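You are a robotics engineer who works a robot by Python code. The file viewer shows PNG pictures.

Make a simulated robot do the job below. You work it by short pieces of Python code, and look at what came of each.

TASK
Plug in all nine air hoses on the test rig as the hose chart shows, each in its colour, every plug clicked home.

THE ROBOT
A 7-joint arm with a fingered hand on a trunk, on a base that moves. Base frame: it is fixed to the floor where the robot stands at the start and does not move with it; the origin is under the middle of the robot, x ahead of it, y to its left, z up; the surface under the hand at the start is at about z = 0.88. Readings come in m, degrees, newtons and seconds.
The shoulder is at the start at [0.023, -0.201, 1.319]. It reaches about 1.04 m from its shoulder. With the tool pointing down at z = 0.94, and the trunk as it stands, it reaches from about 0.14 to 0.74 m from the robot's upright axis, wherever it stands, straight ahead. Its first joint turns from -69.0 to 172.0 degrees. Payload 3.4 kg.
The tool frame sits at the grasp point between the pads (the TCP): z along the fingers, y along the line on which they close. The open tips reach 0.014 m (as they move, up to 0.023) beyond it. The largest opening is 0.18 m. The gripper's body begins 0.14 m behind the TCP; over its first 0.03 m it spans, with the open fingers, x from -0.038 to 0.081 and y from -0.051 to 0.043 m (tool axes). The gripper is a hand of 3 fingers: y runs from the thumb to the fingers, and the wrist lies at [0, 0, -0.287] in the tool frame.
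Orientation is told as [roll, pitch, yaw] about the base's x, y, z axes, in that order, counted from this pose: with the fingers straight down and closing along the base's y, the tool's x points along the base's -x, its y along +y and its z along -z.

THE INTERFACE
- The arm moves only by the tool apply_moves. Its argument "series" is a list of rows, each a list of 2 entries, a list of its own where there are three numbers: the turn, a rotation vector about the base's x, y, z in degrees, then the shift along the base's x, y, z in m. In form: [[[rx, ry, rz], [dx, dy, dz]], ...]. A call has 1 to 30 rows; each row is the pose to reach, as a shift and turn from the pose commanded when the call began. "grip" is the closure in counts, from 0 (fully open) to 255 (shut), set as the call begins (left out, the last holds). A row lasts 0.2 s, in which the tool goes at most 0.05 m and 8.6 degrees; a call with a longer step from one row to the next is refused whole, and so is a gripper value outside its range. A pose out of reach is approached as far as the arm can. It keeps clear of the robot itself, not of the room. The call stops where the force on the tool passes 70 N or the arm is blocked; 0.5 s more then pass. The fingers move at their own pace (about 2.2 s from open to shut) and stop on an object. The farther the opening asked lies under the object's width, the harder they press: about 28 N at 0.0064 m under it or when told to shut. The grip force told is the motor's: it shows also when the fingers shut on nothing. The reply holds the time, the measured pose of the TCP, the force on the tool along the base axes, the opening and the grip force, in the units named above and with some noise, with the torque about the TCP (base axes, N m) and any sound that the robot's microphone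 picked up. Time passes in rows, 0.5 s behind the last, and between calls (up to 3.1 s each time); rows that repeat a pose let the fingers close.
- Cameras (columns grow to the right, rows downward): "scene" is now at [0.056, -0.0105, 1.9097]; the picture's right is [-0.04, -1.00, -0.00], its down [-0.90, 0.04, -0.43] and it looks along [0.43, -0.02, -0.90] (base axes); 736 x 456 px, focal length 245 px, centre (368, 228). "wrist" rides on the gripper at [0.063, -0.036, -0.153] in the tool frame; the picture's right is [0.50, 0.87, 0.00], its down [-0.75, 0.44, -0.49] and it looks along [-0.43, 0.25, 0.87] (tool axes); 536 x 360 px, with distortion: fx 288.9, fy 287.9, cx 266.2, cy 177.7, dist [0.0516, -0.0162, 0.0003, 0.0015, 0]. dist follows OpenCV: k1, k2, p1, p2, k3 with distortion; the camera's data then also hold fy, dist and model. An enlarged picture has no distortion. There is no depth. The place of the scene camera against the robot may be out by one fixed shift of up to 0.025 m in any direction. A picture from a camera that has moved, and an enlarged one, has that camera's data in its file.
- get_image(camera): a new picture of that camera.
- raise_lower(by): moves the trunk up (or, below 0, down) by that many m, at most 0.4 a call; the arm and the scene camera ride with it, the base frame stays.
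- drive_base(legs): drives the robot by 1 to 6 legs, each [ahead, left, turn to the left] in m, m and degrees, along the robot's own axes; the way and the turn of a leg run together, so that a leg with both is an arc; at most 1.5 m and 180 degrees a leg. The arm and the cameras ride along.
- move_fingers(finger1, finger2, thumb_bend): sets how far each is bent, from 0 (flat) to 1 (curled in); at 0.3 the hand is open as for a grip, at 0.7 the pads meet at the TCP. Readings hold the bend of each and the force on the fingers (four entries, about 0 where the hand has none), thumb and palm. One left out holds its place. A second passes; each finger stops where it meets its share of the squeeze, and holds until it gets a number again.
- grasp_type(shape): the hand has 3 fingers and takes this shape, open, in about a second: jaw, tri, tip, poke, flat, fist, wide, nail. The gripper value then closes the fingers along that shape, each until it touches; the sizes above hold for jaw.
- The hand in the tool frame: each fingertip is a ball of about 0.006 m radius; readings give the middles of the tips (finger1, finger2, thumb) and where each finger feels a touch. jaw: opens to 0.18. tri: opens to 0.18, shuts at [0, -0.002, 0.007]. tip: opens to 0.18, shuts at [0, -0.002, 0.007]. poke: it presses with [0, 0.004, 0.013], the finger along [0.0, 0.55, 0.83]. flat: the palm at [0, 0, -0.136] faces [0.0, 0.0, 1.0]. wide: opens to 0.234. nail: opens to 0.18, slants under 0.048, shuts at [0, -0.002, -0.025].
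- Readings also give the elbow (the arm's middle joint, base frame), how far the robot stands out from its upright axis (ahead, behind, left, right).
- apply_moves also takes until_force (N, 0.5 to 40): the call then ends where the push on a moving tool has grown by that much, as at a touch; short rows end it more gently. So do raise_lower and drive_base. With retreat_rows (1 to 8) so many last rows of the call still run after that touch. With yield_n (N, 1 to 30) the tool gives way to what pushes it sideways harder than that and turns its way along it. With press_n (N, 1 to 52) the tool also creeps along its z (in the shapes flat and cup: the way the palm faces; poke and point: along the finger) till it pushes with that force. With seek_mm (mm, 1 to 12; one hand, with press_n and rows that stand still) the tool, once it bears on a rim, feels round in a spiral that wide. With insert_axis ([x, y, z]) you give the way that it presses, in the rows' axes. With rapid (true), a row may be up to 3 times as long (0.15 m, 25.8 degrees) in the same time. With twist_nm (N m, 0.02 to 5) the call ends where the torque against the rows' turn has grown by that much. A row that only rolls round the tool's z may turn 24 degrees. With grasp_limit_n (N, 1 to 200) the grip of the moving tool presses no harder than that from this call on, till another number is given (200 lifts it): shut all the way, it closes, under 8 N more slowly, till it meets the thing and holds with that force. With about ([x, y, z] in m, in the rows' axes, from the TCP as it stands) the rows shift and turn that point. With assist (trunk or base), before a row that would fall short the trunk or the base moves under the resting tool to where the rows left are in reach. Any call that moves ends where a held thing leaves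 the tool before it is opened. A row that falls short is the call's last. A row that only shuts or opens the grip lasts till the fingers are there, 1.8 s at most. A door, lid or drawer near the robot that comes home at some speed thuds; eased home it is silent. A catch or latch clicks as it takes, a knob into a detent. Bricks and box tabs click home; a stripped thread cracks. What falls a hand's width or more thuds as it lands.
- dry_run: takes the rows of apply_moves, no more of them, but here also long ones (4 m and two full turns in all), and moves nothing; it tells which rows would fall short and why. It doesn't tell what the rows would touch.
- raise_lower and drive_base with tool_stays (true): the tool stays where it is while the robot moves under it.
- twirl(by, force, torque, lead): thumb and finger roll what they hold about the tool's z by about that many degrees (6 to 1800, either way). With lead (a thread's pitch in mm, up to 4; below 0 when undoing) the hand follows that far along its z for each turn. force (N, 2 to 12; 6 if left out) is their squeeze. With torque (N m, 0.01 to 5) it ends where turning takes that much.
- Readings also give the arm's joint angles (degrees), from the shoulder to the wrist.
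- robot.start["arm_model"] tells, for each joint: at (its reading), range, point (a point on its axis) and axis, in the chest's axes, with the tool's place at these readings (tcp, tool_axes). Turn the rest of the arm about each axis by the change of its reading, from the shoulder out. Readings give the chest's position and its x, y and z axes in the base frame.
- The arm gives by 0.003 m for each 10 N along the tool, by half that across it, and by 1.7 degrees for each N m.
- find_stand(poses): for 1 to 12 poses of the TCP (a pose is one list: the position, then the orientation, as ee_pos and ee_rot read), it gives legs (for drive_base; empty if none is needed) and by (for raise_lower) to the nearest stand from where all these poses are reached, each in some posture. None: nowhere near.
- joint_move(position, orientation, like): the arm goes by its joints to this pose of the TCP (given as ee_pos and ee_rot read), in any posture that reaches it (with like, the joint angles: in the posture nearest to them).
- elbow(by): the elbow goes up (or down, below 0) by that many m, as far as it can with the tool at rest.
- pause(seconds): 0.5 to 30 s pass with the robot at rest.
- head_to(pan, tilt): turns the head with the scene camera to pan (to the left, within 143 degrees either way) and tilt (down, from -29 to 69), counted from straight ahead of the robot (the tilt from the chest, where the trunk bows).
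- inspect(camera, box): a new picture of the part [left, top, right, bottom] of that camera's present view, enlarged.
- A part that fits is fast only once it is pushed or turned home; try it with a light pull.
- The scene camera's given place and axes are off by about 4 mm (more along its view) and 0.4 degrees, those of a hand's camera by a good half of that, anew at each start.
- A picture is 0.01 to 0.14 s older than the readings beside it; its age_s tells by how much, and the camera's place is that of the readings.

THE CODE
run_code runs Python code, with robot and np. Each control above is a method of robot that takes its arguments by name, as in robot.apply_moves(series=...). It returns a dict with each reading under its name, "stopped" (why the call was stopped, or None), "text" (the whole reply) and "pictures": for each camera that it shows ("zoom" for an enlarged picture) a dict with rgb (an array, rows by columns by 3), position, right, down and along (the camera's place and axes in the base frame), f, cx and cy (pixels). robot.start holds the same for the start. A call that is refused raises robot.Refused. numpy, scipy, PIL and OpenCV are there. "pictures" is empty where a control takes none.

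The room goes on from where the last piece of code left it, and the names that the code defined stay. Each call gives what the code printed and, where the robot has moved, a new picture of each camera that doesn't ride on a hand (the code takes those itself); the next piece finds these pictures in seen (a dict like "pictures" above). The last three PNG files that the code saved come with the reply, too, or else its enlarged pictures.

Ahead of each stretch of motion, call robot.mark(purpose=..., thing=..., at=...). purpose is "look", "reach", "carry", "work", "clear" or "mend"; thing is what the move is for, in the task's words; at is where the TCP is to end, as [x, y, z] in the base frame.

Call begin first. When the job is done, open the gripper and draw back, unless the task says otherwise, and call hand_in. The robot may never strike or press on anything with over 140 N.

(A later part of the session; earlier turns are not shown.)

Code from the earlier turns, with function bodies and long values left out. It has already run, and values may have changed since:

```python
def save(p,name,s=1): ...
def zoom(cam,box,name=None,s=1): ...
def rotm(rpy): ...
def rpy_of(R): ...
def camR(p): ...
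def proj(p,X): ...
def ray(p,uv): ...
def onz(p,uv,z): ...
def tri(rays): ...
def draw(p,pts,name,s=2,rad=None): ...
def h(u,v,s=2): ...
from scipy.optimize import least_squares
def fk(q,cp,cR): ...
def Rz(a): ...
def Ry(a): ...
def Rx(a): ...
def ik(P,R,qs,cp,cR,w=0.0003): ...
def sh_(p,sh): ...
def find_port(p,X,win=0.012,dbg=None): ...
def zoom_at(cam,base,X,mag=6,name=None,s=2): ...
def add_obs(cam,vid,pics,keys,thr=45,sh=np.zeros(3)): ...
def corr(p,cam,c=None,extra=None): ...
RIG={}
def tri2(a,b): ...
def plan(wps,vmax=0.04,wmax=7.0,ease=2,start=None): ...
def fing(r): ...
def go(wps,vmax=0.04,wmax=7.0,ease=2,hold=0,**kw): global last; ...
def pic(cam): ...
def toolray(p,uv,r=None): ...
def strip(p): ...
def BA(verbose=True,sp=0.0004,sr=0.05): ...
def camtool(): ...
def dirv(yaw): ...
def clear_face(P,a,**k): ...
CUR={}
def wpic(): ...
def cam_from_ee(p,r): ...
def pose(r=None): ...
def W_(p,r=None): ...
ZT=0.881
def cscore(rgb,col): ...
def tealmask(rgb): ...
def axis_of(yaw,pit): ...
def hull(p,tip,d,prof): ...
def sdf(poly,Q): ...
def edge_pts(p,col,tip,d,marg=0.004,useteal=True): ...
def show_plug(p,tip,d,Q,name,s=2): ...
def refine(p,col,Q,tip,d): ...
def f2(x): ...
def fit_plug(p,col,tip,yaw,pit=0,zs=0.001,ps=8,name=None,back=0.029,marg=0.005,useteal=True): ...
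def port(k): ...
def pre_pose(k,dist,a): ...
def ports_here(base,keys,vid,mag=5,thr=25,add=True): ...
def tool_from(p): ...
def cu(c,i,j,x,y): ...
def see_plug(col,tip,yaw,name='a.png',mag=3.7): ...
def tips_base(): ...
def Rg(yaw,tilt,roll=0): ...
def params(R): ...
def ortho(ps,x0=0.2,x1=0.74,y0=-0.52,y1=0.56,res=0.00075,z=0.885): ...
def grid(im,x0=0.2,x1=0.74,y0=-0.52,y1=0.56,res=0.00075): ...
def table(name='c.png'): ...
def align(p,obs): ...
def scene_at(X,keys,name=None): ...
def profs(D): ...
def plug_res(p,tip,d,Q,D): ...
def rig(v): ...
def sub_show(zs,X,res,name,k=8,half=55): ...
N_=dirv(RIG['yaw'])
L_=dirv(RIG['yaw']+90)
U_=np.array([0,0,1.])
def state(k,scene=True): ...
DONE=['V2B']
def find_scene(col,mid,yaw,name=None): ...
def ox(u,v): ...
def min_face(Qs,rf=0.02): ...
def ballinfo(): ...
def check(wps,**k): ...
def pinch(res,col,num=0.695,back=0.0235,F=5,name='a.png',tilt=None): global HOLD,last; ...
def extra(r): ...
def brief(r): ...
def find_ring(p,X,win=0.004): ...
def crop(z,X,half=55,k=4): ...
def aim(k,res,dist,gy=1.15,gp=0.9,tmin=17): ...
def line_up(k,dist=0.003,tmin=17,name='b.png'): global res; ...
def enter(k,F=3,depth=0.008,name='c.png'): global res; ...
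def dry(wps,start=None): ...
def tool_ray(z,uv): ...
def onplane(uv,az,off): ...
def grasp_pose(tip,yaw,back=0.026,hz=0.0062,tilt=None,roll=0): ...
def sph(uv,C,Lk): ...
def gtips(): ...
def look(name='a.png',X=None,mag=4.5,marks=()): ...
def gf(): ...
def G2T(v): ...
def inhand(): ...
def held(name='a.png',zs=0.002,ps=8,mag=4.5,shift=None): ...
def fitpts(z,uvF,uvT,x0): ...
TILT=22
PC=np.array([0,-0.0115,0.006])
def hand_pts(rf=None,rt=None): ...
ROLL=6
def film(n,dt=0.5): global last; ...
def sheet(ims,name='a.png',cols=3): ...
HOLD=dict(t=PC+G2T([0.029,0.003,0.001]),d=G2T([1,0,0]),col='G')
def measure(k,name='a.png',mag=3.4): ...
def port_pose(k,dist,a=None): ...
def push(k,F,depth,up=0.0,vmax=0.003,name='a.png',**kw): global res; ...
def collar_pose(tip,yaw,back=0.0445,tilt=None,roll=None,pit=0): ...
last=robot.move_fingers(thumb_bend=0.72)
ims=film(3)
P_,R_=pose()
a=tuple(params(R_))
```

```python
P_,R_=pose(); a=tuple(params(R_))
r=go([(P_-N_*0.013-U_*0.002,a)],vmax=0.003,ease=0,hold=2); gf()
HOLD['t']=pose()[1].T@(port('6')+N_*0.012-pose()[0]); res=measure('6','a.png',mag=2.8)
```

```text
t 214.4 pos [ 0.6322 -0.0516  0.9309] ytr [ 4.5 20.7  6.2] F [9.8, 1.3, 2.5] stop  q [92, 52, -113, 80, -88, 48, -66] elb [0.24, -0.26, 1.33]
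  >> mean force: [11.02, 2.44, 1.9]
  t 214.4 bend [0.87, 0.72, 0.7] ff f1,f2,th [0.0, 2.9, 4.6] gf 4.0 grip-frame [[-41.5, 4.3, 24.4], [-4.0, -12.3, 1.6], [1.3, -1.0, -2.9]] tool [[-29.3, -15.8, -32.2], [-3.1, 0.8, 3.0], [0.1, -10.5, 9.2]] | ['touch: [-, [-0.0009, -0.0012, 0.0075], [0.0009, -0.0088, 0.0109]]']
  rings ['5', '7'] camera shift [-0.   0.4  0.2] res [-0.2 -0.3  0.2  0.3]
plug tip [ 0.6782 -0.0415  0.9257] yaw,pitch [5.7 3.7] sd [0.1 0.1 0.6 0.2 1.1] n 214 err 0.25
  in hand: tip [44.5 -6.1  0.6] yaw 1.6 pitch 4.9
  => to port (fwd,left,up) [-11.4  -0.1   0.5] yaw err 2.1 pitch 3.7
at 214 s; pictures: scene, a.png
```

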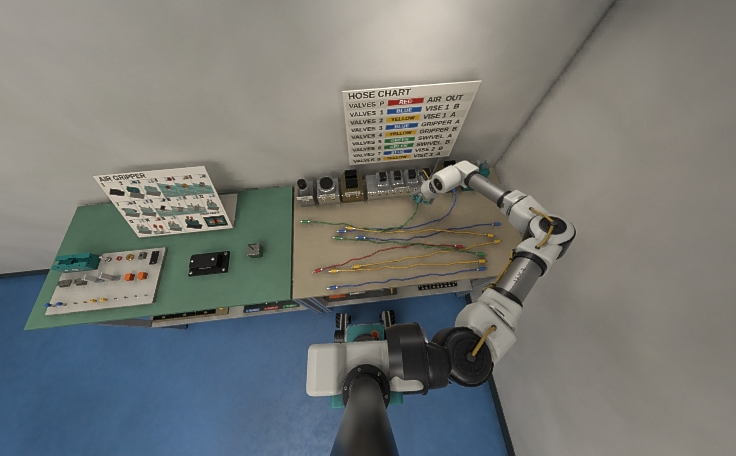

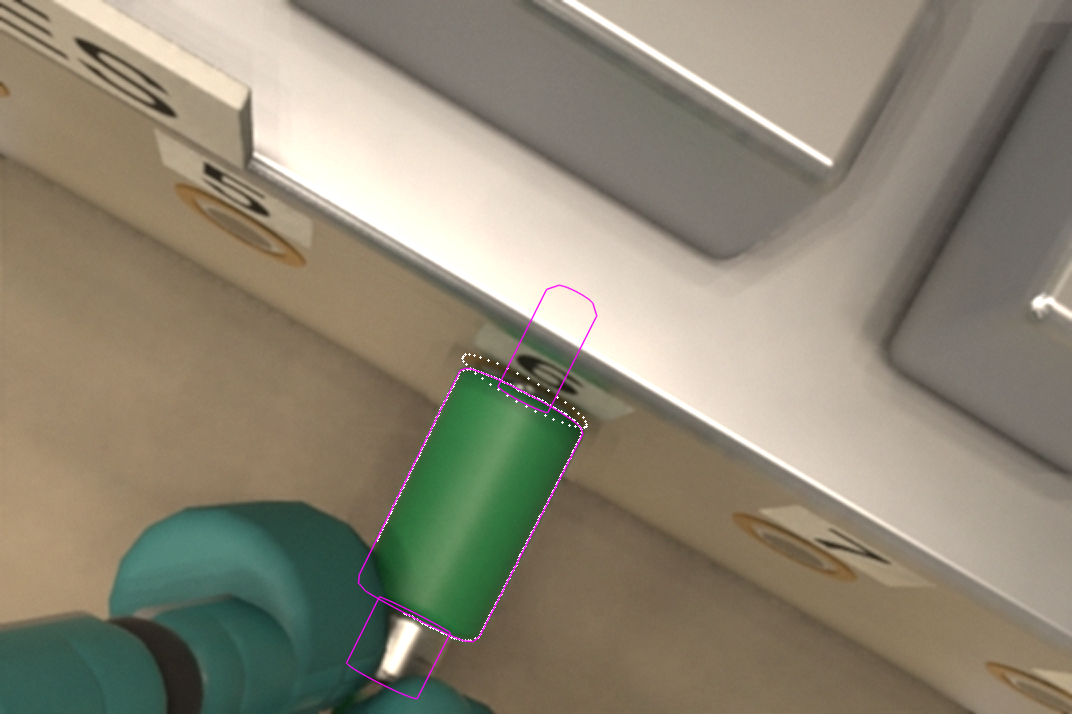

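```python
DONE.append('6'); F2B=0.72; THO=0.61; BACK=0.0435
def grasp_pose(tip,yaw,back=None,lat=0.0015,hz=0.0058,tilt=None):
    a=(yaw,TILT if tilt is None else tilt,ROLL); M=np.array(tip)-(BACK if back is None else back)*dirv(yaw)-lat*dirv(yaw+90); M[2]=ZT+hz
    return M-Rg(*a)@PC,a
P_,R_=pose(); a0=tuple(params(R_))
robot.mark(purpose='clear',thing='green plug in VALVES 6',at=(P_+[-0.02,0,0.04]).tolist())
last=robot.move_fingers(thumb_bend=0.625,finger2=F2B); gf()
tipg=np.array([0.436,-0.365,ZT+0.0073])+0.025*dirv(-100)
G,a=grasp_pose(tipg,-100); print(G)
wps=[(P_+[-0.008,0,0.022],a0),(np.array([0.56,-0.13,0.965]),(-25,TILT,ROLL)),(G+[0.01,0.02,0.05],(-92,TILT,ROLL)),(G+[0,0,0.022],a)]
if check(wps):
    robot.mark(purpose='reach',thing='yellow plug for VISE 2 A',at=G.tolist())
    r=go(wps,hold=1); gf(); res=see_plug('Y',tipg,-100,name='a.png',mag=2.8); table('c.png')
```

```text
t 216.4 bend [0.87, 0.71, 0.62] ff f1,f2,th [0.0, 0.0, 0.0] gf 0.2 grip-frame [[-41.5, 4.3, 24.4], [-3.3, -12.1, -0.1], [1.8, 13.3, -2.2]] tool [[-29.3, -15.8, -32.2], [-3.1, 0.6, 4.9], [0.8, -24.8, 8.7]] | []
[ 0.42628966 -0.3422201   0.89113055]
18 rows; face room 20 mm; every row is in reach
t 220.7 pos [ 0.426  -0.3438  0.9115] ytr [-100.2   21.6    5.8] F [0.8, -0.2, 0.6] stop  q [98, 75, -119, 91, -112, 74, 34] elb [0.11, -0.34, 1.34]
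  t 220.7 bend [0.87, 0.72, 0.62] ff f1,f2,th [0.0, 0.0, 0.1] gf 0.0 grip-frame [[-41.5, 4.3, 24.4], [-0.5, -11.6, 2.0], [1.8, 13.3, -2.2]] tool [[-29.3, -15.8, -32.2], [0.3, 0.1, 4.0], [0.8, -24.8, 8.7]] | []
plug tip [ 0.4325 -0.3871  0.8888] yaw,pitch [-100.7   -0.6] sd [0.1 0.1 0.4 0.2 0.6] n 258 err 0.17
at 221 s; pictures: scene, a.png, c.png
```

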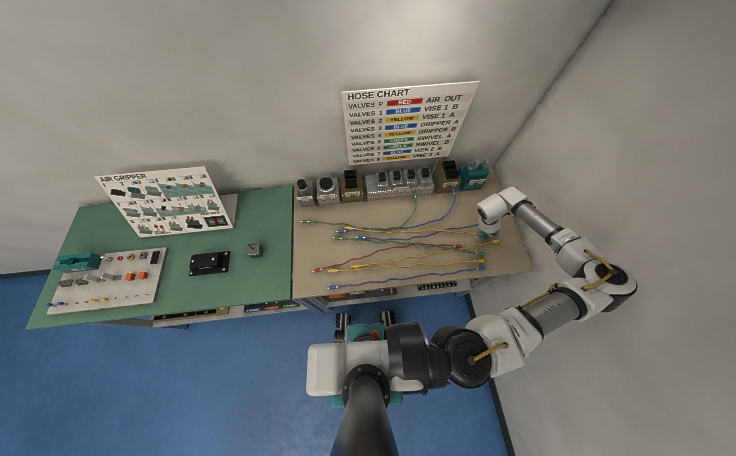

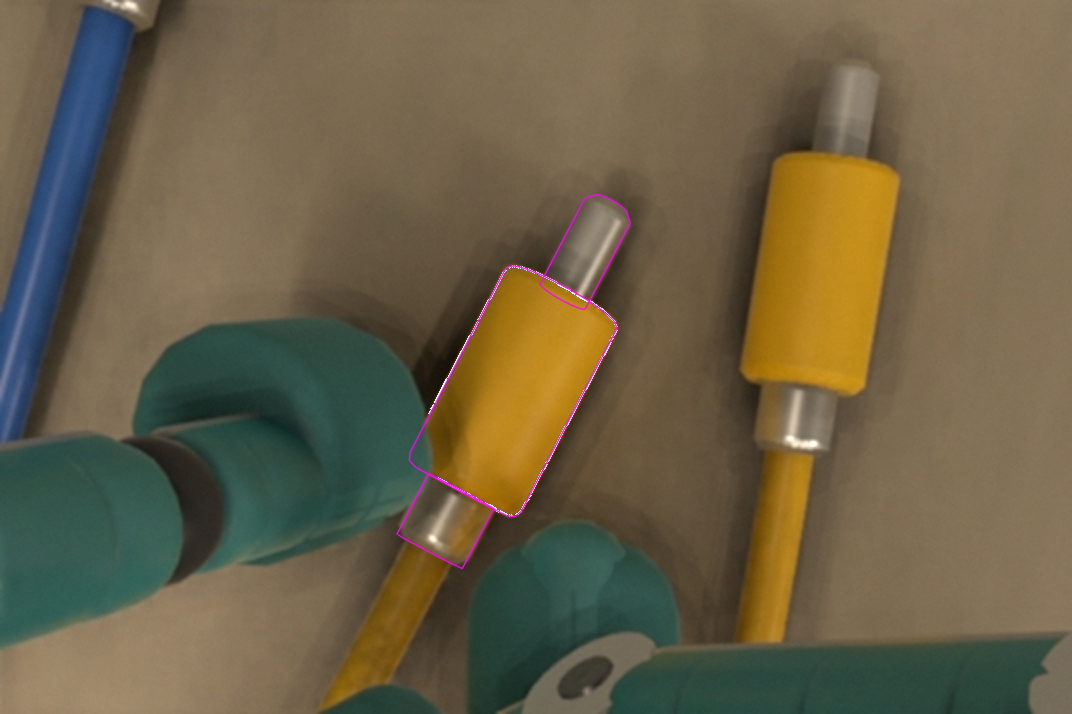

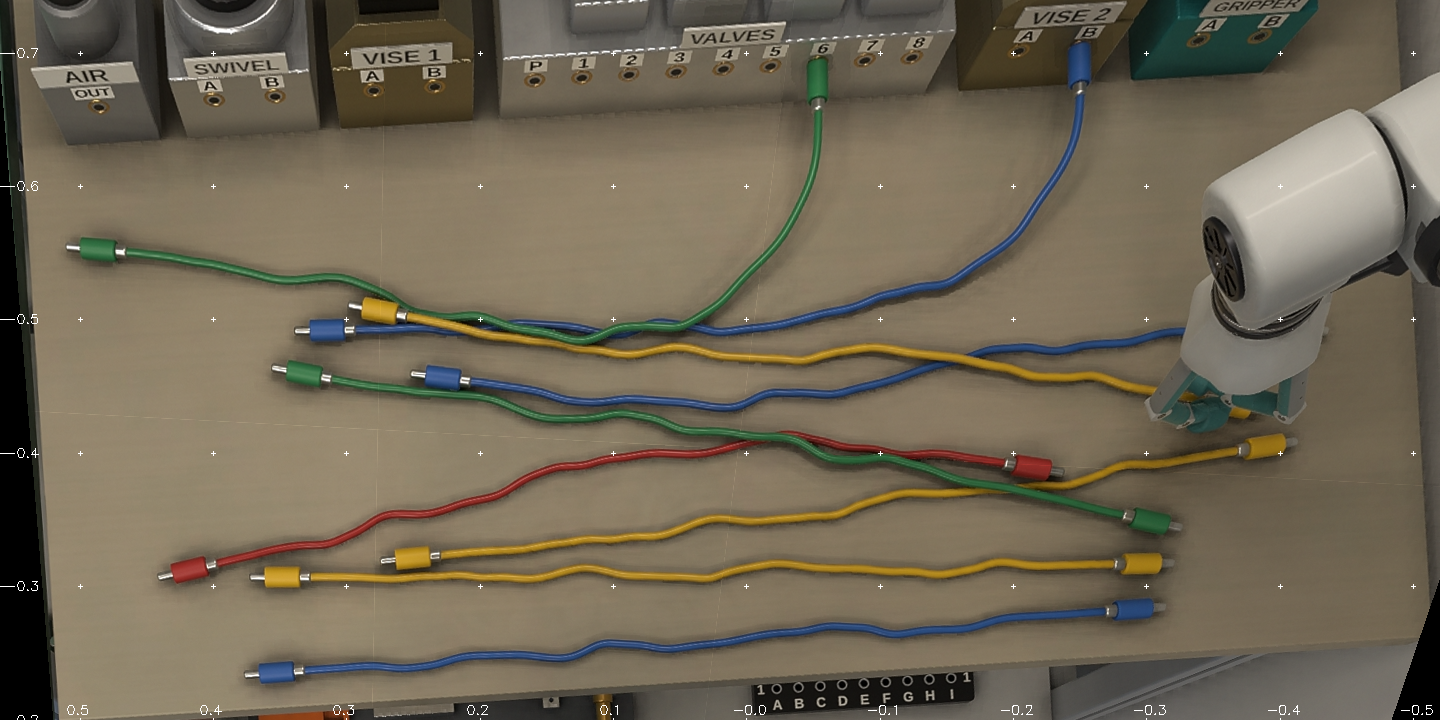

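```python
def rel(res):
    P_,R_=pose(); HOLD['t']=R_.T@(res[0]-P_); HOLD['d']=R_.T@axis_of(res[1],res[2]); inhand()
def descend(col,name='b.png',lat=0.0015):
    global res
    HOLD['col']=col; G,a=grasp_pose(res[0],res[1],lat=lat)
    r=go([(G+[0,0,0.009],a),(G+[0,0,-0.005],a)],vmax=0.004,ease=0,until_force=2.5); gf(); print('  tip heights',((tips_base()[1:,2]-ZT)*1e3).round(1))
    res=see_plug(col,res[0],res[1],name=name,mag=3.2); rel(res)
descend('Y')
```

```text
t 222.8 pos [ 0.4302 -0.3372  0.8921] ytr [-100.7   22.     6.2] F [-0.1, -0.1, 0.4] stop stopped in row 7: the force on the tool changed by as much a q [95, 73, -119, 90, -112, 72, 37] elb [0.13, -0.33, 1.34]
  t 222.8 bend [0.87, 0.72, 0.62] ff f1,f2,th [0.1, 0.0, 0.4] gf 0.6 grip-frame [[-41.5, 4.3, 24.4], [-0.5, -11.6, 2.0], [0.6, 12.5, -0.6]] tool [[-29.3, -15.8, -32.2], [0.3, 0.1, 4.0], [0.3, -24.0, 6.8]] | ['touch: [-, -, [-0.0039, -0.0263, 0.0155]]']
  tip heights [7.5 7.5]
plug tip [ 0.4332 -0.3864  0.8893] yaw,pitch [-100.9   -0.3] sd [0.1 0.  0.3 0.2 0.5] n 287 err 0.19
  in hand: tip [45.6  0.2  1.5] yaw -0.3 pitch -0.4
at 223 s; pictures: scene, b.png
```

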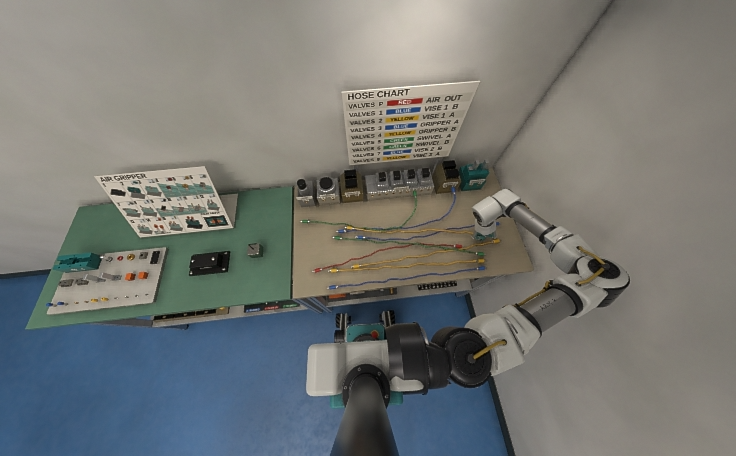

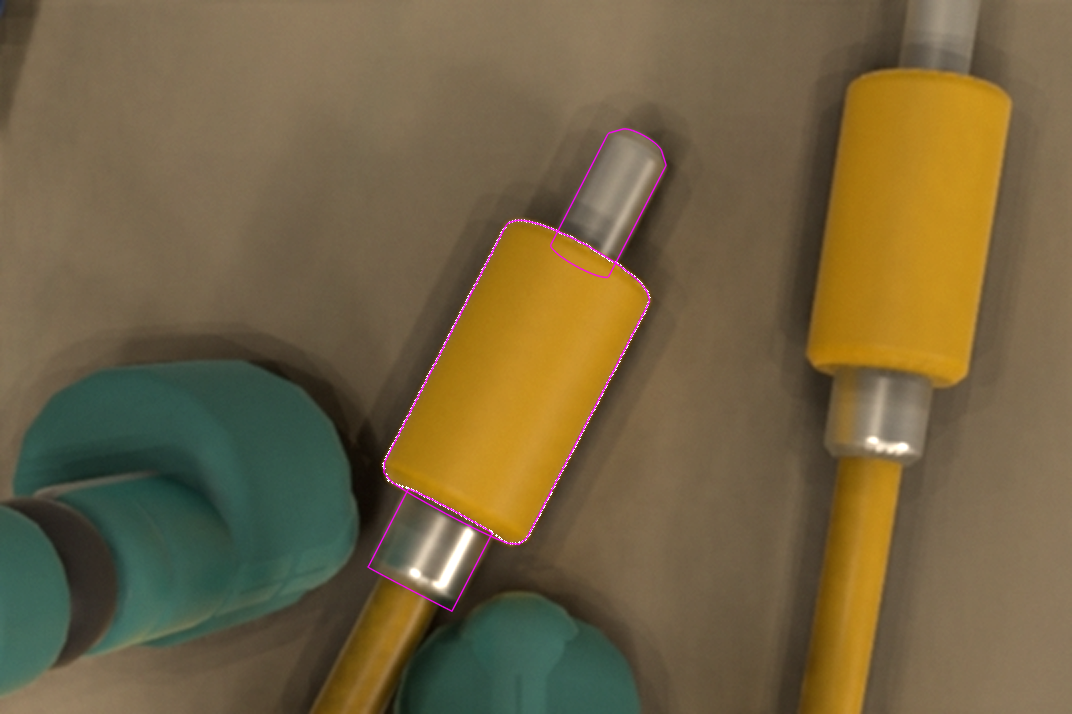

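```python
P_,R_=pose(); a=tuple(params(R_))
r=go([(P_+dirv(res[1])*0.0035+U_*0.001,a)],vmax=0.004,ease=0); res=see_plug('Y',res[0],res[1],name=None,mag=3.2); rel(res)
last=robot.move_fingers(thumb_bend=0.72); gf(); print(last['force'])
ims=film(2)
P_,R_=pose()
robot.mark(purpose='carry',thing='yellow plug to VISE 2 A',at=(port('V2A')-N_*0.05).tolist())
r=go([(P_+[0.002,0.006,0.016],(a[0]+3,a[1],a[2]))],vmax=0.008,ease=1); gf(); ims+=film(1); sheet(ims)
HOLD['t']=HOLD['t']+G2T([0,-0.005,0]); res=held('b.png',mag=3.2)
```

```text
t 223.5 pos [ 0.4282 -0.34    0.894 ] ytr [-100.7   22.     6.2] F [-0.1, -0.3, -0.5] stop  q [95, 74, -119, 90, -112, 72, 36] elb [0.12, -0.33, 1.33]
plug tip [ 0.433  -0.3855  0.8897] yaw,pitch [-100.9   -0.4] sd [0.1 0.  0.3 0.2 0.5] n 276 err 0.24
  in hand: tip [41.6  1.2 -0.2] yaw -0.3 pitch -0.4
  t 224.8 bend [0.87, 0.72, 0.69] ff f1,f2,th [0.0, 10.9, 10.7] gf 11.0 grip-frame [[-41.5, 4.3, 24.4], [-1.5, -16.0, 1.5], [1.1, -0.4, -1.8]] tool [[-29.3, -15.8, -32.2], [-0.8, 4.5, 4.1], [0.3, -11.1, 8.1]] | ['touch: [-, [-0.0004, 0.0009, 0.0069], [-0.0007, -0.0084, 0.009]]']
[-1.0, 0.3, 2.4]
  t 225.3 bend [0.87, 0.72, 0.69] ff f1,f2,th [0.1, 11.2, 10.9] gf 11.2 grip-frame [[-41.5, 4.3, 24.4], [-0.6, -15.6, 1.0], [0.8, -0.1, -2.9]] tool [[-29.3, -15.8, -32.2], [-0.2, 4.1, 4.8], [-0.4, -11.4, 9.0]] | ['touch: [-, [-0.0003, 0.0007, 0.0068], [-0.0008, -0.0088, 0.0097]]']
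t 226.5 pos [ 0.4305 -0.3344  0.9081] ytr [-97.6  22.2   5.9] F [0.5, -0.2, 0.0] stop  q [97, 74, -118, 92, -113, 74, 34] elb [0.12, -0.34, 1.34]
  t 226.5 bend [0.87, 0.72, 0.69] ff f1,f2,th [0.1, 10.7, 9.7] gf 10.2 grip-frame [[-41.5, 4.3, 24.4], [-0.2, -14.3, 1.3], [0.8, -0.1, -2.9]] tool [[-29.3, -15.8, -32.2], [0.3, 2.8, 4.7], [-0.4, -11.4, 9.0]] | ['touch: [-, [-0.0004, 0.0003, 0.0081], [0.0006, -0.0082, 0.0083]]']
plug tip [ 0.4266 -0.3789  0.9041] yaw,pitch [-101.9    1.4] sd [0.1 0.1 0.5 0.2 1.1] n 230 err 0.09
  in hand: tip [ 42.4 -10.    1.2] yaw -4.1 pitch 1.6
at 226 s; pictures: scene, a.png, b.png
```

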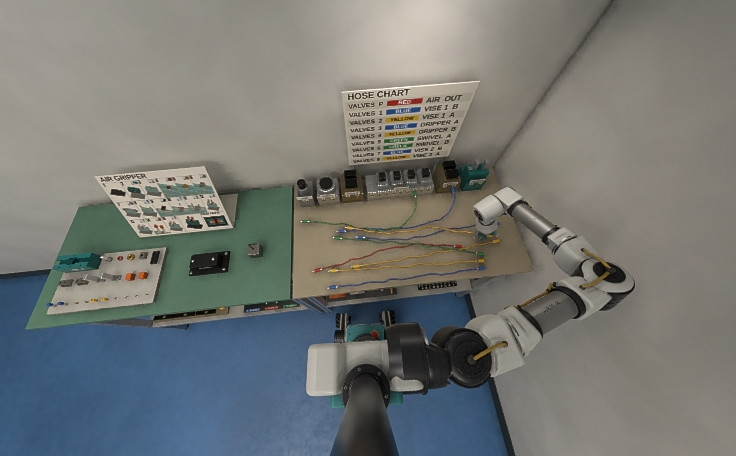

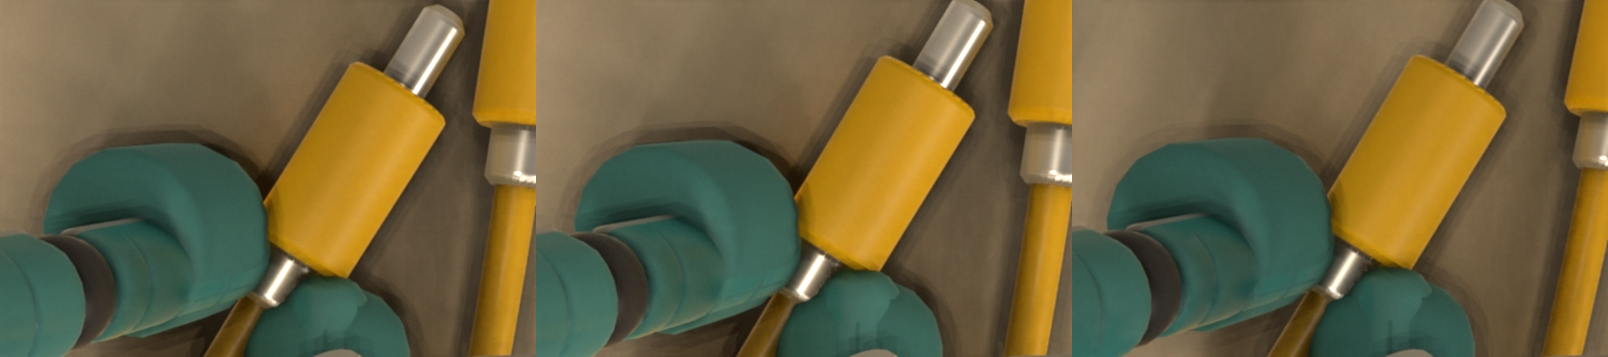

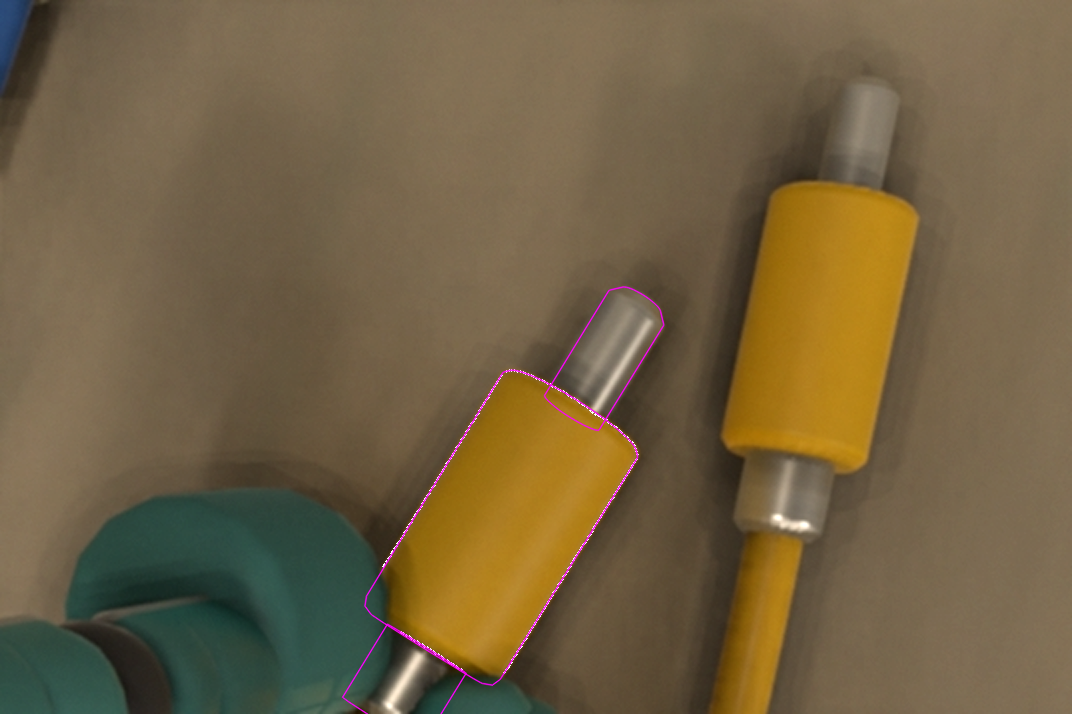

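```python
def port_pose(k,dist,roll=None):
    "hand pose that puts the plug's tip dist before the port, the plug along the port's axis"
    roll=ROLL if roll is None else roll
    s=least_squares(lambda x:(Rg(x[0],x[1],roll)@HOLD['d']-N_),[RIG['yaw'],TILT]); a=(s.x[0],float(np.clip(s.x[1],12,32)),roll)
    return port(k)-CUR.get('shift',0)-N_*dist-Rg(*a)@HOLD['t'],a
def carry(k,via,vmax=0.035,dist=0.009,name='a.png'):
    global res
    CUR['shift']=np.zeros(3); Pp,ap=port_pose(k,dist)
    wps=[(np.array(p[:3],float),(p[3],TILT,ROLL)) for p in via]+[(Pp-N_*0.022+U_*0.002,ap),(Pp,ap)]
    if not check(wps,vmax=vmax): return False
    r=go(wps,vmax=vmax,hold=1); gf()
    if r['stopped']: return False
    res=measure(k,name,mag=2.8); return True
carry('V2A',[(0.47,-0.265,0.928,-65),(0.535,-0.212,0.938,-22)])
```

```text
18 rows; face room 31 mm; every row is in reach
t 230.6 pos [ 0.621  -0.1967  0.9313] ytr [ 7.7 21.1  6.3] F [-0.3, -0.3, -1.2] stop  q [90, 63, -113, 70, -73, 47, -96] elb [0.19, -0.3, 1.32]
  t 230.6 bend [0.87, 0.72, 0.69] ff f1,f2,th [0.0, 10.8, 9.8] gf 10.8 grip-frame [[-41.5, 4.3, 24.4], [-0.2, -14.3, 1.3], [0.8, -0.1, -2.9]] tool [[-29.3, -15.8, -32.2], [0.3, 2.8, 4.7], [-0.4, -11.4, 9.0]] | ['touch: [-, [0.0003, -0.0014, 0.0082], [0.0, -0.0089, 0.0094]]']
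  rings ['V2A'] camera shift [ 0.  -0.6  0. ] res [0. 0.]
plug tip [ 0.665  -0.192   0.9257] yaw,pitch [-0.4  2.9] sd [0.1 0.1 0.5 0.2 1.2] n 188 err 0.24
  in hand: tip [ 42.1 -12.8   0.7] yaw -7.8 pitch 4.6
  => to port (fwd,left,up) [10.9  3.9  0.5] yaw err -4.0 pitch 2.9
at 231 s; pictures: scene, a.png
```

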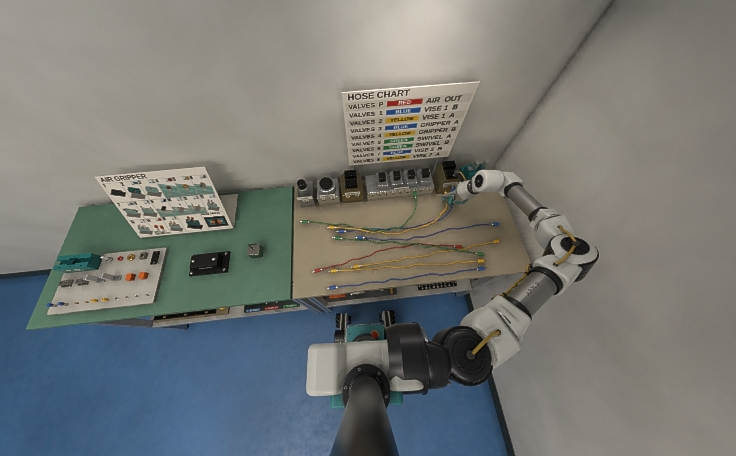

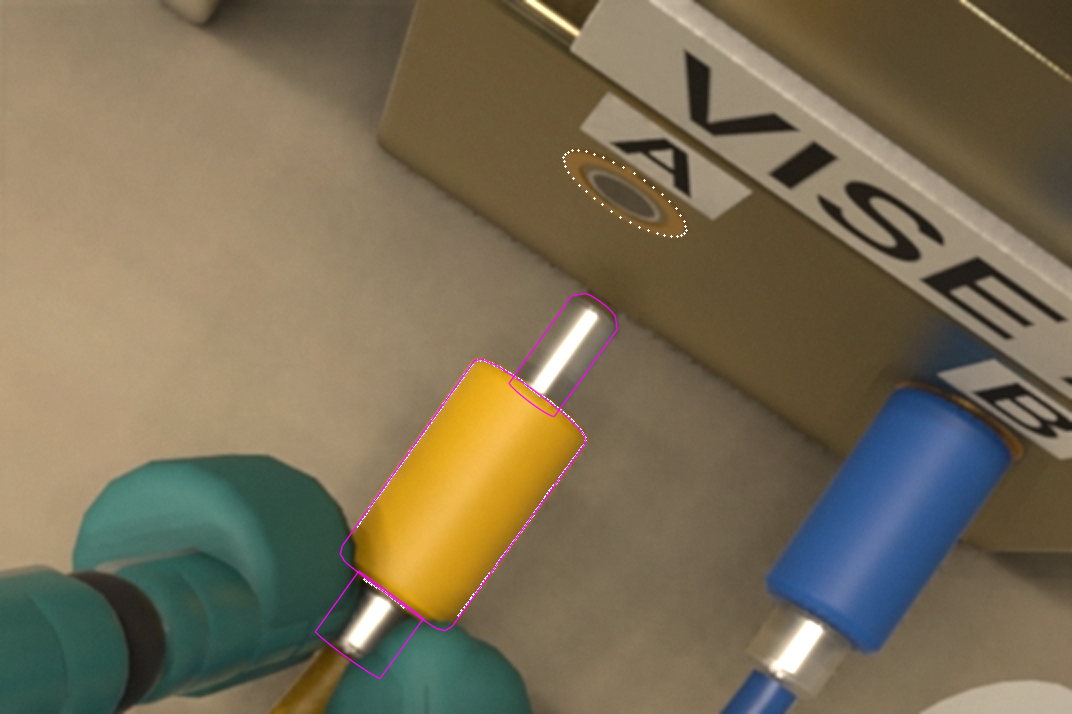

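```python
def line_up(k,dist=0.003,name='b.png'):
    global res
    Pp,ap=port_pose(k,dist); r=go([(Pp,ap)],vmax=0.005,wmax=3,ease=1,until_force=None) if False else go([(Pp,ap)],vmax=0.005,wmax=3,ease=1,hold=1)
    res=measure(k,name,mag=2.8); return rig(port(k)-res[0])
def enter(k,F=6,depth=0.011,name='a.png'):
    global res
    P_,R_=pose(); a=tuple(params(R_)); v=rig(port(k)-res[0]); c=P_+L_*v[1]+U_*v[2]; wps=[]
    if v[0]>0.002: wps.append((c+N_*(v[0]-0.001),a))
    wps.append((c+N_*(v[0]+depth)+U_*0.001,a))
    r=go(wps,vmax=0.003,ease=0,until_force=F); gf(); res=measure(k,name,mag=2.8); return rig(port(k)-res[0])
robot.mark(purpose='work',thing='yellow plug into VISE 2 A',at=(port_pose('V2A',-0.012)[0]).tolist())
v=line_up('V2A')
if abs(v[1])<0.002 and abs(v[2])<0.002: v=enter('V2A')
```

```text
t 231.5 pos [ 0.6312 -0.1958  0.9336] ytr [11.3 18.   6. ] F [0.0, -0.5, 0.0] stop  q [89, 59, -112, 64, -70, 52, -102] elb [0.21, -0.29, 1.32]
plug tip [ 0.6746 -0.1887  0.9256] yaw,pitch [2.9 1. ] sd [0.1 0.1 0.6 0.2 1.3] n 186 err 0.2
  in hand: tip [ 42.2 -13.3   0.7] yaw -8.3 pitch 5.8
  => to port (fwd,left,up) [1.2 1.2 0.6] yaw err -0.6 pitch 1.0
t 233.0 pos [ 0.6388 -0.1948  0.9373] ytr [11.3 17.8  6. ] F [-4.9, 0.6, 0.7] stop  q [89, 57, -111, 62, -70, 53, -103] elb [0.22, -0.28, 1.32]
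  t 233.0 bend [0.87, 0.71, 0.69] ff f1,f2,th [0.0, 11.5, 10.8] gf 11.0 grip-frame [[-41.5, 4.3, 24.4], [-1.8, -13.3, 0.8], [1.0, 1.8, -3.0]] tool [[-29.3, -15.8, -32.2], [-1.4, 1.8, 4.6], [-0.2, -13.3, 9.2]] | ['touch: [-, [-0.001, -0.002, 0.0083], [0.0002, -0.0098, 0.0089]]']
plug tip [ 0.6803 -0.1887  0.9258] yaw,pitch [ 0.3 -3.6] sd [0.1 0.1 0.6 0.3 1.2] n 173 err 0.18
  in hand: tip [ 40.4 -14.3  -2.7] yaw -11.4 pitch 1.7
  => to port (fwd,left,up) [-4.6  1.6  0.4] yaw err -3.3 pitch -3.6
at 233 s; pictures: scene, b.png, a.png
```

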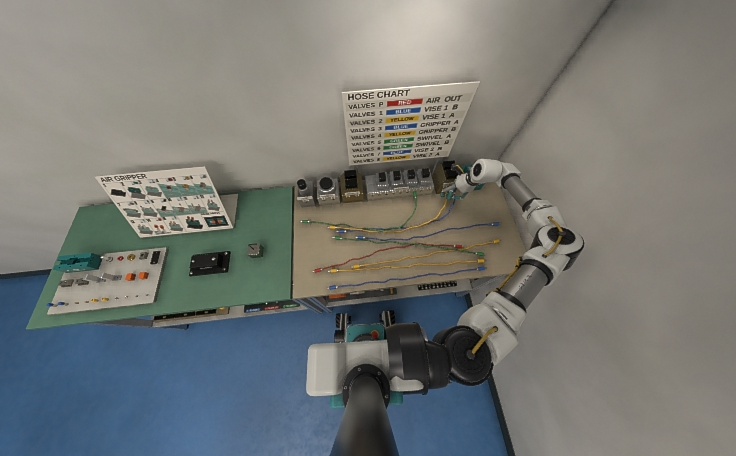

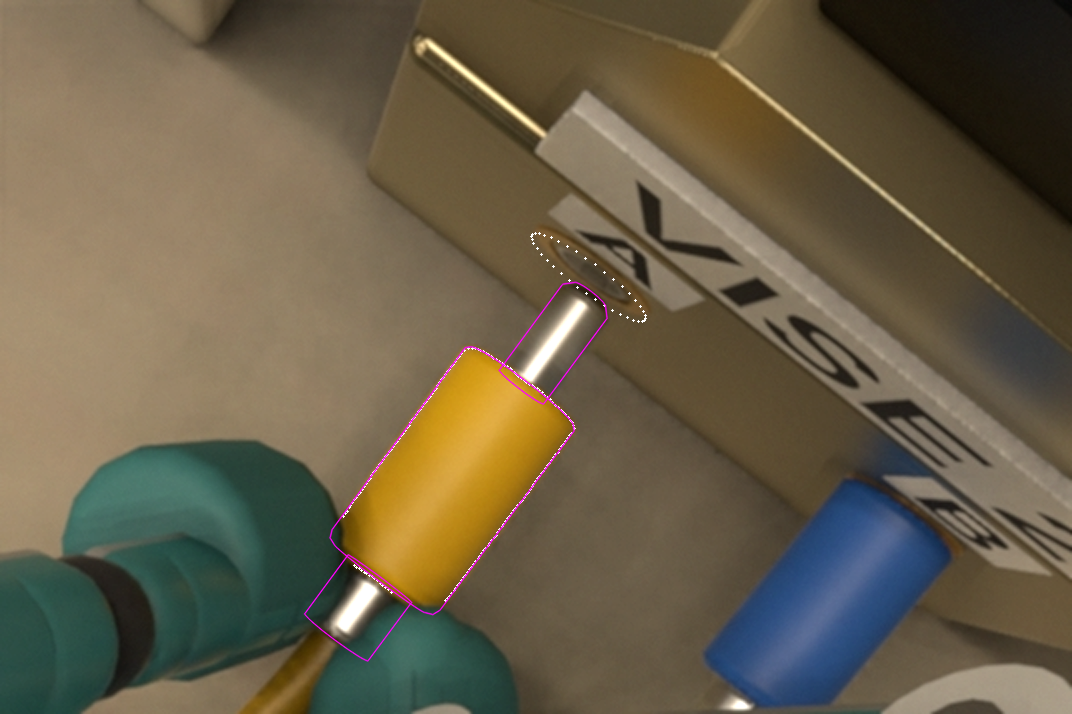

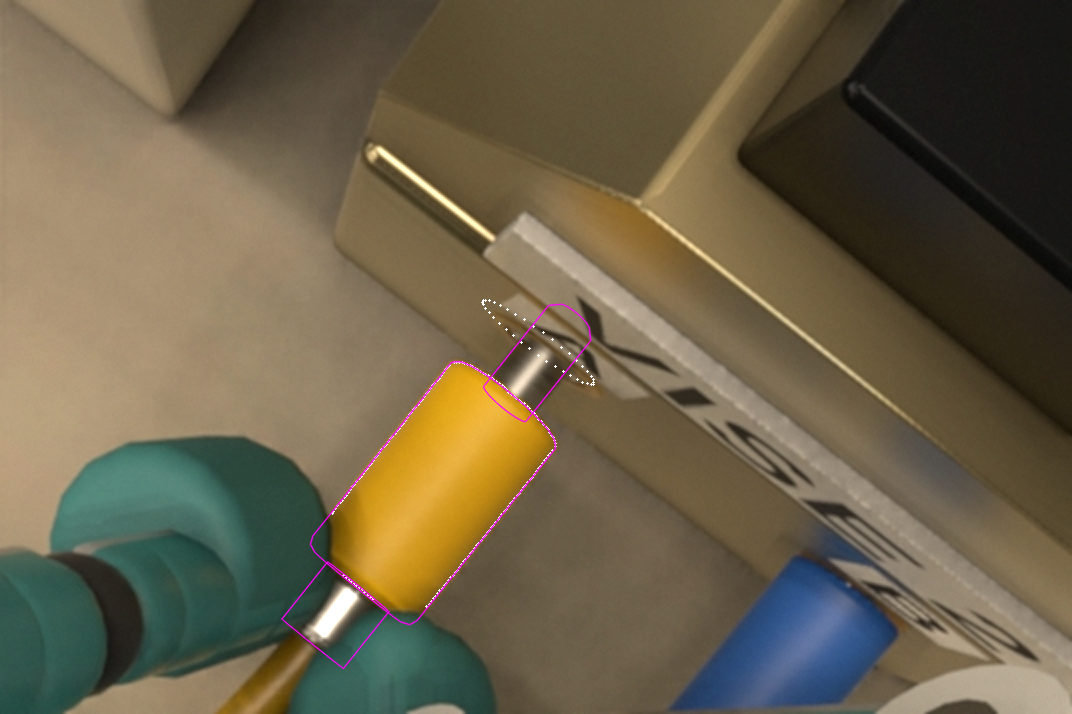

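```python
def click(k,F=24,depth=0.021,up=0.003,name='a.png'):
    global res
    P_,R_=pose(); a=tuple(params(R_)); c=P_+L_*0.04*np.radians(res[1]-RIG['yaw'])+U_*0.04*np.radians(res[2])
    r=go([(c+N_*0.003,a),(c+N_*depth+U_*up,a)],vmax=0.003,ease=0,until_force=F); gf(); snap='snap' in r['text'] or 'click' in r['text']
    P_,R_=pose(); HOLD['t']=R_.T@(port(k)+N_*(0.012 if snap else 0.007)-P_); HOLD['d']=R_.T@N_; res=measure(k,name,mag=2.8); return snap
def pull(k,F=4,name='b.png'):
    global res
    P_,R_=pose(); a=tuple(params(R_)); f=-np.array(last['force'])@N_
    r=go([(P_-N_*(f+F)/1500-U_*0.001,a)],vmax=0.003,ease=0,hold=2); gf()
    P_,R_=pose(); HOLD['t']=R_.T@(port(k)+N_*0.012-P_); HOLD['d']=R_.T@N_; res=measure(k,name,mag=2.8); return -rig(port(k)-res[0])[0]
ok=click('V2A')
if ok: print('depth',pull('V2A'))
```

```text
t 235.7 pos [ 0.6526 -0.1924  0.9363] ytr [12.  17.6  6.4] F [-3.0, 2.2, 6.2] stop stopped in row 8: the force on the tool changed by as much a q [87, 55, -110, 57, -68, 55, -106] elb [0.23, -0.27, 1.31]
  >> heard: snap
  t 235.7 bend [0.87, 0.69, 0.69] ff f1,f2,th [0.1, 9.3, 10.9] gf 9.6 grip-frame [[-41.5, 4.3, 24.4], [-6.7, -17.1, -4.1], [0.5, -2.2, -0.7]] tool [[-29.3, -15.8, -32.2], [-7.8, 5.6, 7.3], [0.2, -9.3, 6.8]] | ['touch: [-, [-0.0075, 0.0042, 0.0102], [-0.0005, -0.0076, 0.0096]]']
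plug tip [ 0.686  -0.187   0.9244] yaw,pitch [3.2 1.6] sd [0.1 0.1 0.8 0.4 1.4] n 267 err 0.81
  in hand: tip [ 32.4 -13.9  -3.5] yaw -8.7 pitch 6.9
  => to port (fwd,left,up) [-10.4   0.2   1.8] yaw err -0.4 pitch 1.6
t 236.8 pos [ 0.6454 -0.1953  0.9366] ytr [11.4 18.   6.1] F [-5.9, 1.8, 7.9] stop  q [88, 56, -110, 59, -69, 54, -104] elb [0.22, -0.27, 1.31]
  >> mean force: [-3.68, 1.54, 7.9]
  t 236.8 bend [0.87, 0.72, 0.69] ff f1,f2,th [0.1, 7.8, 9.4] gf 8.8 grip-frame [[-41.5, 4.3, 24.4], [-0.9, -12.5, 3.1], [0.1, -3.8, -1.0]] tool [[-29.3, -15.8, -32.2], [0.3, 1.0, 2.8], [-0.3, -7.7, 7.0]] | ['touch: [-, [0.0011, -0.0006, 0.0089], [0.0013, -0.0072, 0.011]]']
plug tip [ 0.6858 -0.1873  0.9254] yaw,pitch [5.1 4.2] sd [0.1 0.1 0.9 0.4 1.4] n 284 err 0.66
  in hand: tip [ 39.7 -12.2  -2.7] yaw -5.8 pitch 8.8
  => to port (fwd,left,up) [-10.2   0.5   0.8] yaw err 1.6 pitch 4.2
depth 0.010183907823691668
at 237 s; pictures: scene, a.png, b.png
```

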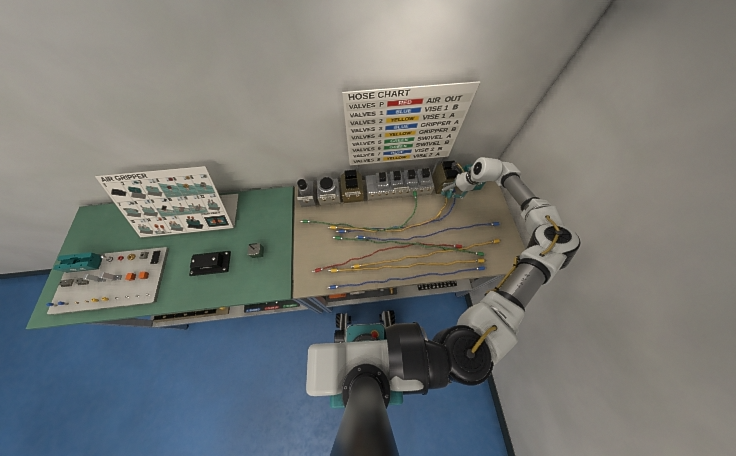

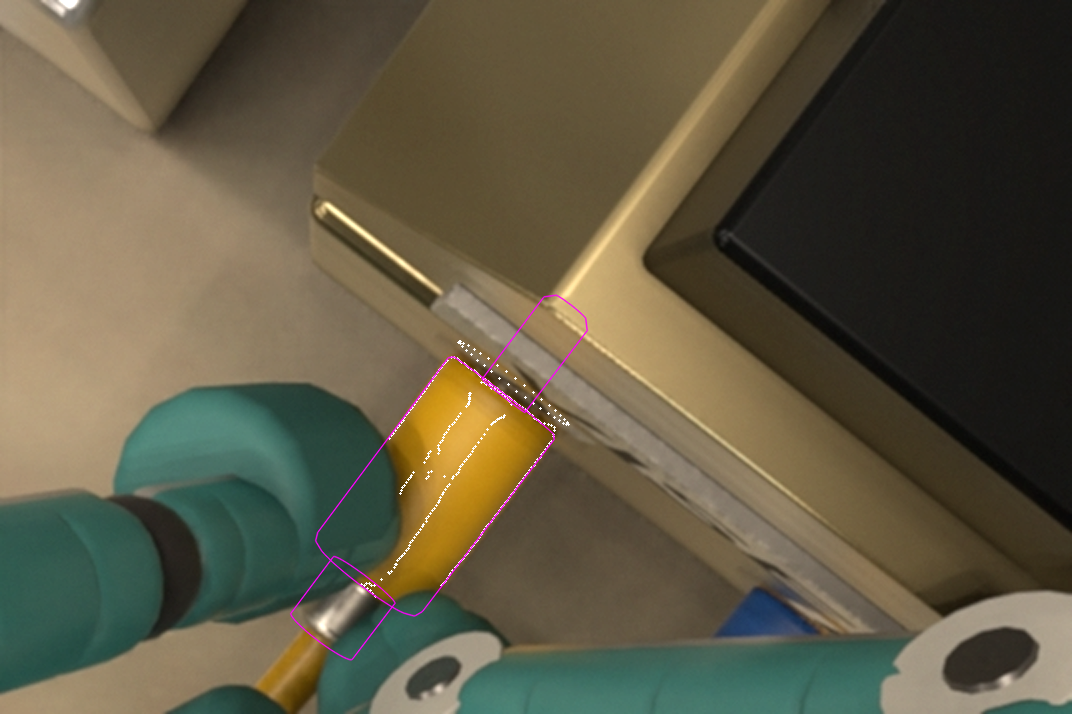

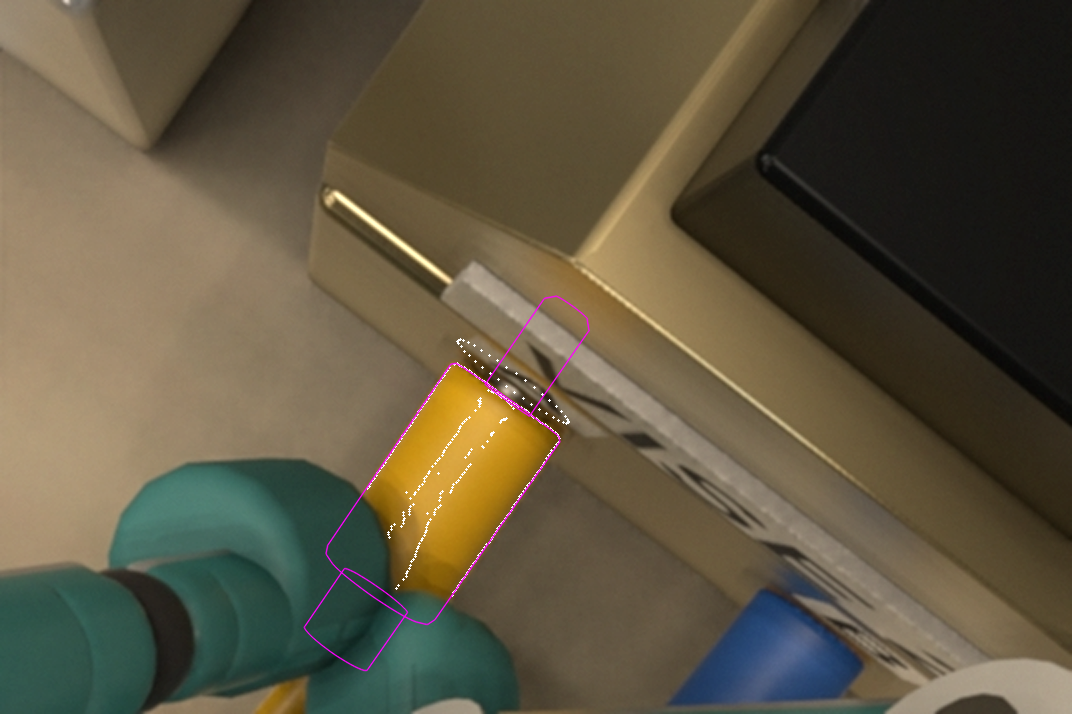

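```python
P_,R_=pose(); a=tuple(params(R_))
r=go([(P_-N_*0.005+U_*0.0,a)],vmax=0.003,ease=0,hold=2); gf()
P_,R_=pose(); HOLD['t']=R_.T@(port('V2A')+N_*0.012-P_); HOLD['d']=R_.T@N_; res=measure('V2A','a.png',mag=2.8)
```

```text
t 237.9 pos [ 0.6418 -0.1938  0.9371] ytr [11.6 18.1  6.3] F [-3.0, 3.1, 1.1] stop stopped in row 4: the held thing left the tool; the commande q [88, 57, -110, 61, -69, 53, -104] elb [0.22, -0.28, 1.31]
  >> mean force: [-0.91, 4.03, 4.87]
  t 237.9 bend [0.87, 0.75, 0.71] ff f1,f2,th [0.0, 0.1, 9.5] gf 4.7 grip-frame [[-41.5, 4.3, 24.4], [5.5, -10.4, 8.5], [-0.1, -7.4, -0.1]] tool [[-29.3, -15.8, -32.2], [8.3, -1.1, 0.2], [-0.1, -4.1, 6.1]] | ['touch: [-, -, [0.002, -0.003, 0.008]]']
plug tip [ 0.6861 -0.1874  0.9266] yaw,pitch [6.1 4.1] sd [0.1 0.1 0.8 0.3 1.4] n 267 err 0.37
  in hand: tip [ 43.1 -14.7  -1.6] yaw -5.1 pitch 8.6
  => to port (fwd,left,up) [-10.4   0.6  -0.4] yaw err 2.5 pitch 4.1
at 238 s; pictures: scene, a.png
```

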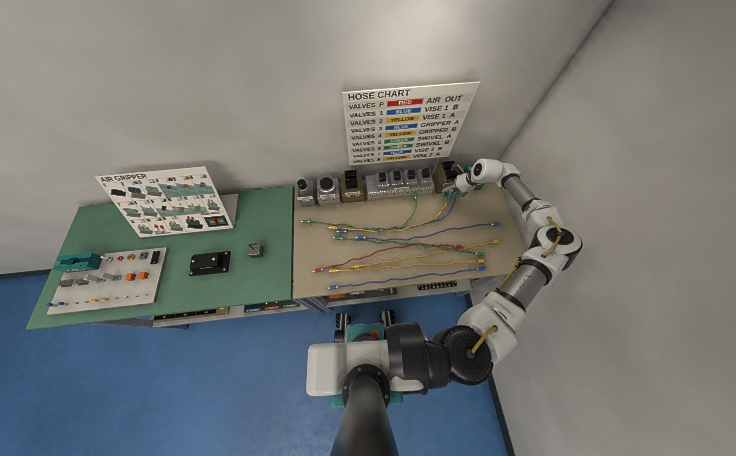

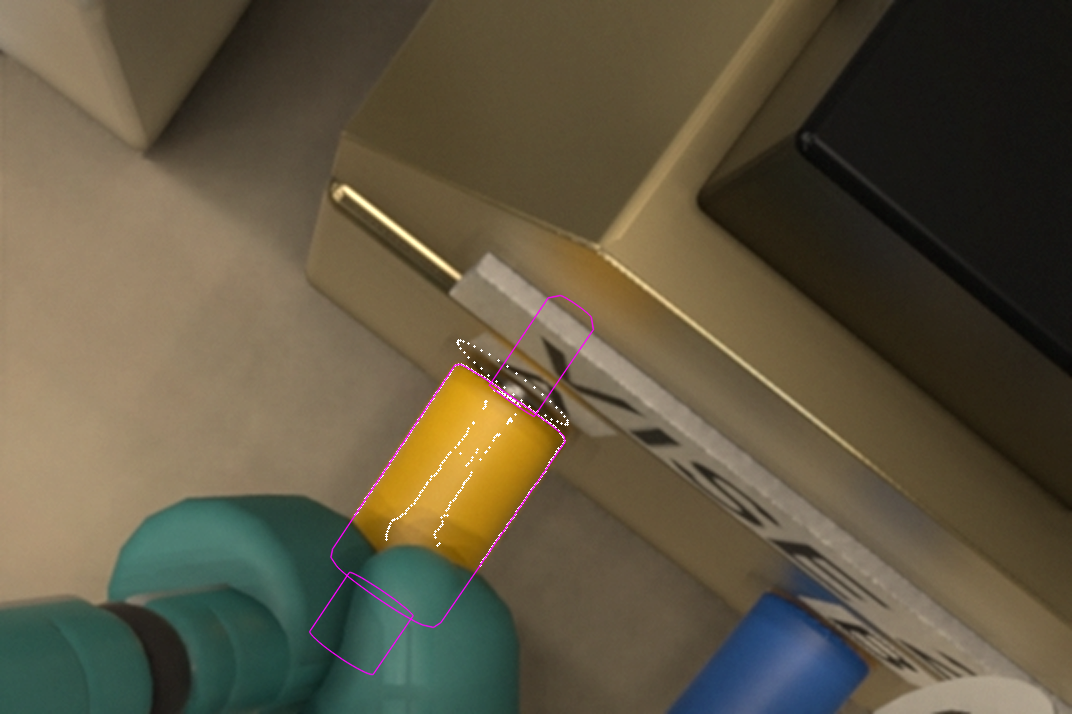

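```python
robot.mark(purpose='work',thing='yellow plug in VISE 2 A: light pull',at=pose()[0].tolist())
last=robot.move_fingers(thumb_bend=0.62,finger2=0.715); gf()
P_,R_=pose(); t=port('V2A')+N_*0.0108
a=(RIG['yaw']+2,20,ROLL); C=t-0.0435*N_+0.003*L_+U_*(-0.002)-Rg(*a)@PC
r=go([(C-N_*0.001+U_*0.006,a),(C,a)],vmax=0.004,wmax=3,ease=1,hold=1); gf()
P_,R_=pose(); HOLD['t']=R_.T@(t-P_); HOLD['d']=R_.T@N_; res=measure('V2A','a.png',mag=2.2)
```

```text
t 240.2 bend [0.87, 0.71, 0.62] ff f1,f2,th [0.1, 2.1, 0.0] gf 1.1 grip-frame [[-41.5, 4.3, 24.4], [0.7, -13.0, -0.1], [0.2, 12.8, -1.3]] tool [[-29.3, -15.8, -32.2], [0.6, 1.5, 6.3], [-0.3, -24.3, 7.3]] | ['touch: [-, [0.0004, -0.0006, 0.0115], -]']
t 241.7 pos [ 0.6413 -0.1967  0.9276] ytr [ 5.3 20.2  6. ] F [-0.3, -0.5, -1.1] stop  q [88, 59, -111, 65, -73, 48, -94] elb [0.21, -0.29, 1.32]
  t 241.7 bend [0.87, 0.71, 0.62] ff f1,f2,th [0.1, 0.0, 0.1] gf 0.1 grip-frame [[-41.5, 4.3, 24.4], [-1.9, -12.5, -0.6], [0.2, 12.8, -1.3]] tool [[-29.3, -15.8, -32.2], [-2.0, 1.0, 5.8], [-0.3, -24.3, 7.3]] | []
plug tip [ 0.6873 -0.1867  0.9244] yaw,pitch [0.6 0.9] sd [0.1 0.1 0.7 0.3 0.9] n 256 err 0.34
  in hand: tip [44.6 -5.6  3.2] yaw -4.6 pitch 3.1
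  => to port (fwd,left,up) [-11.7  -0.    1.8] yaw err -3.0 pitch 0.9
at 242 s; pictures: scene, a.png
```

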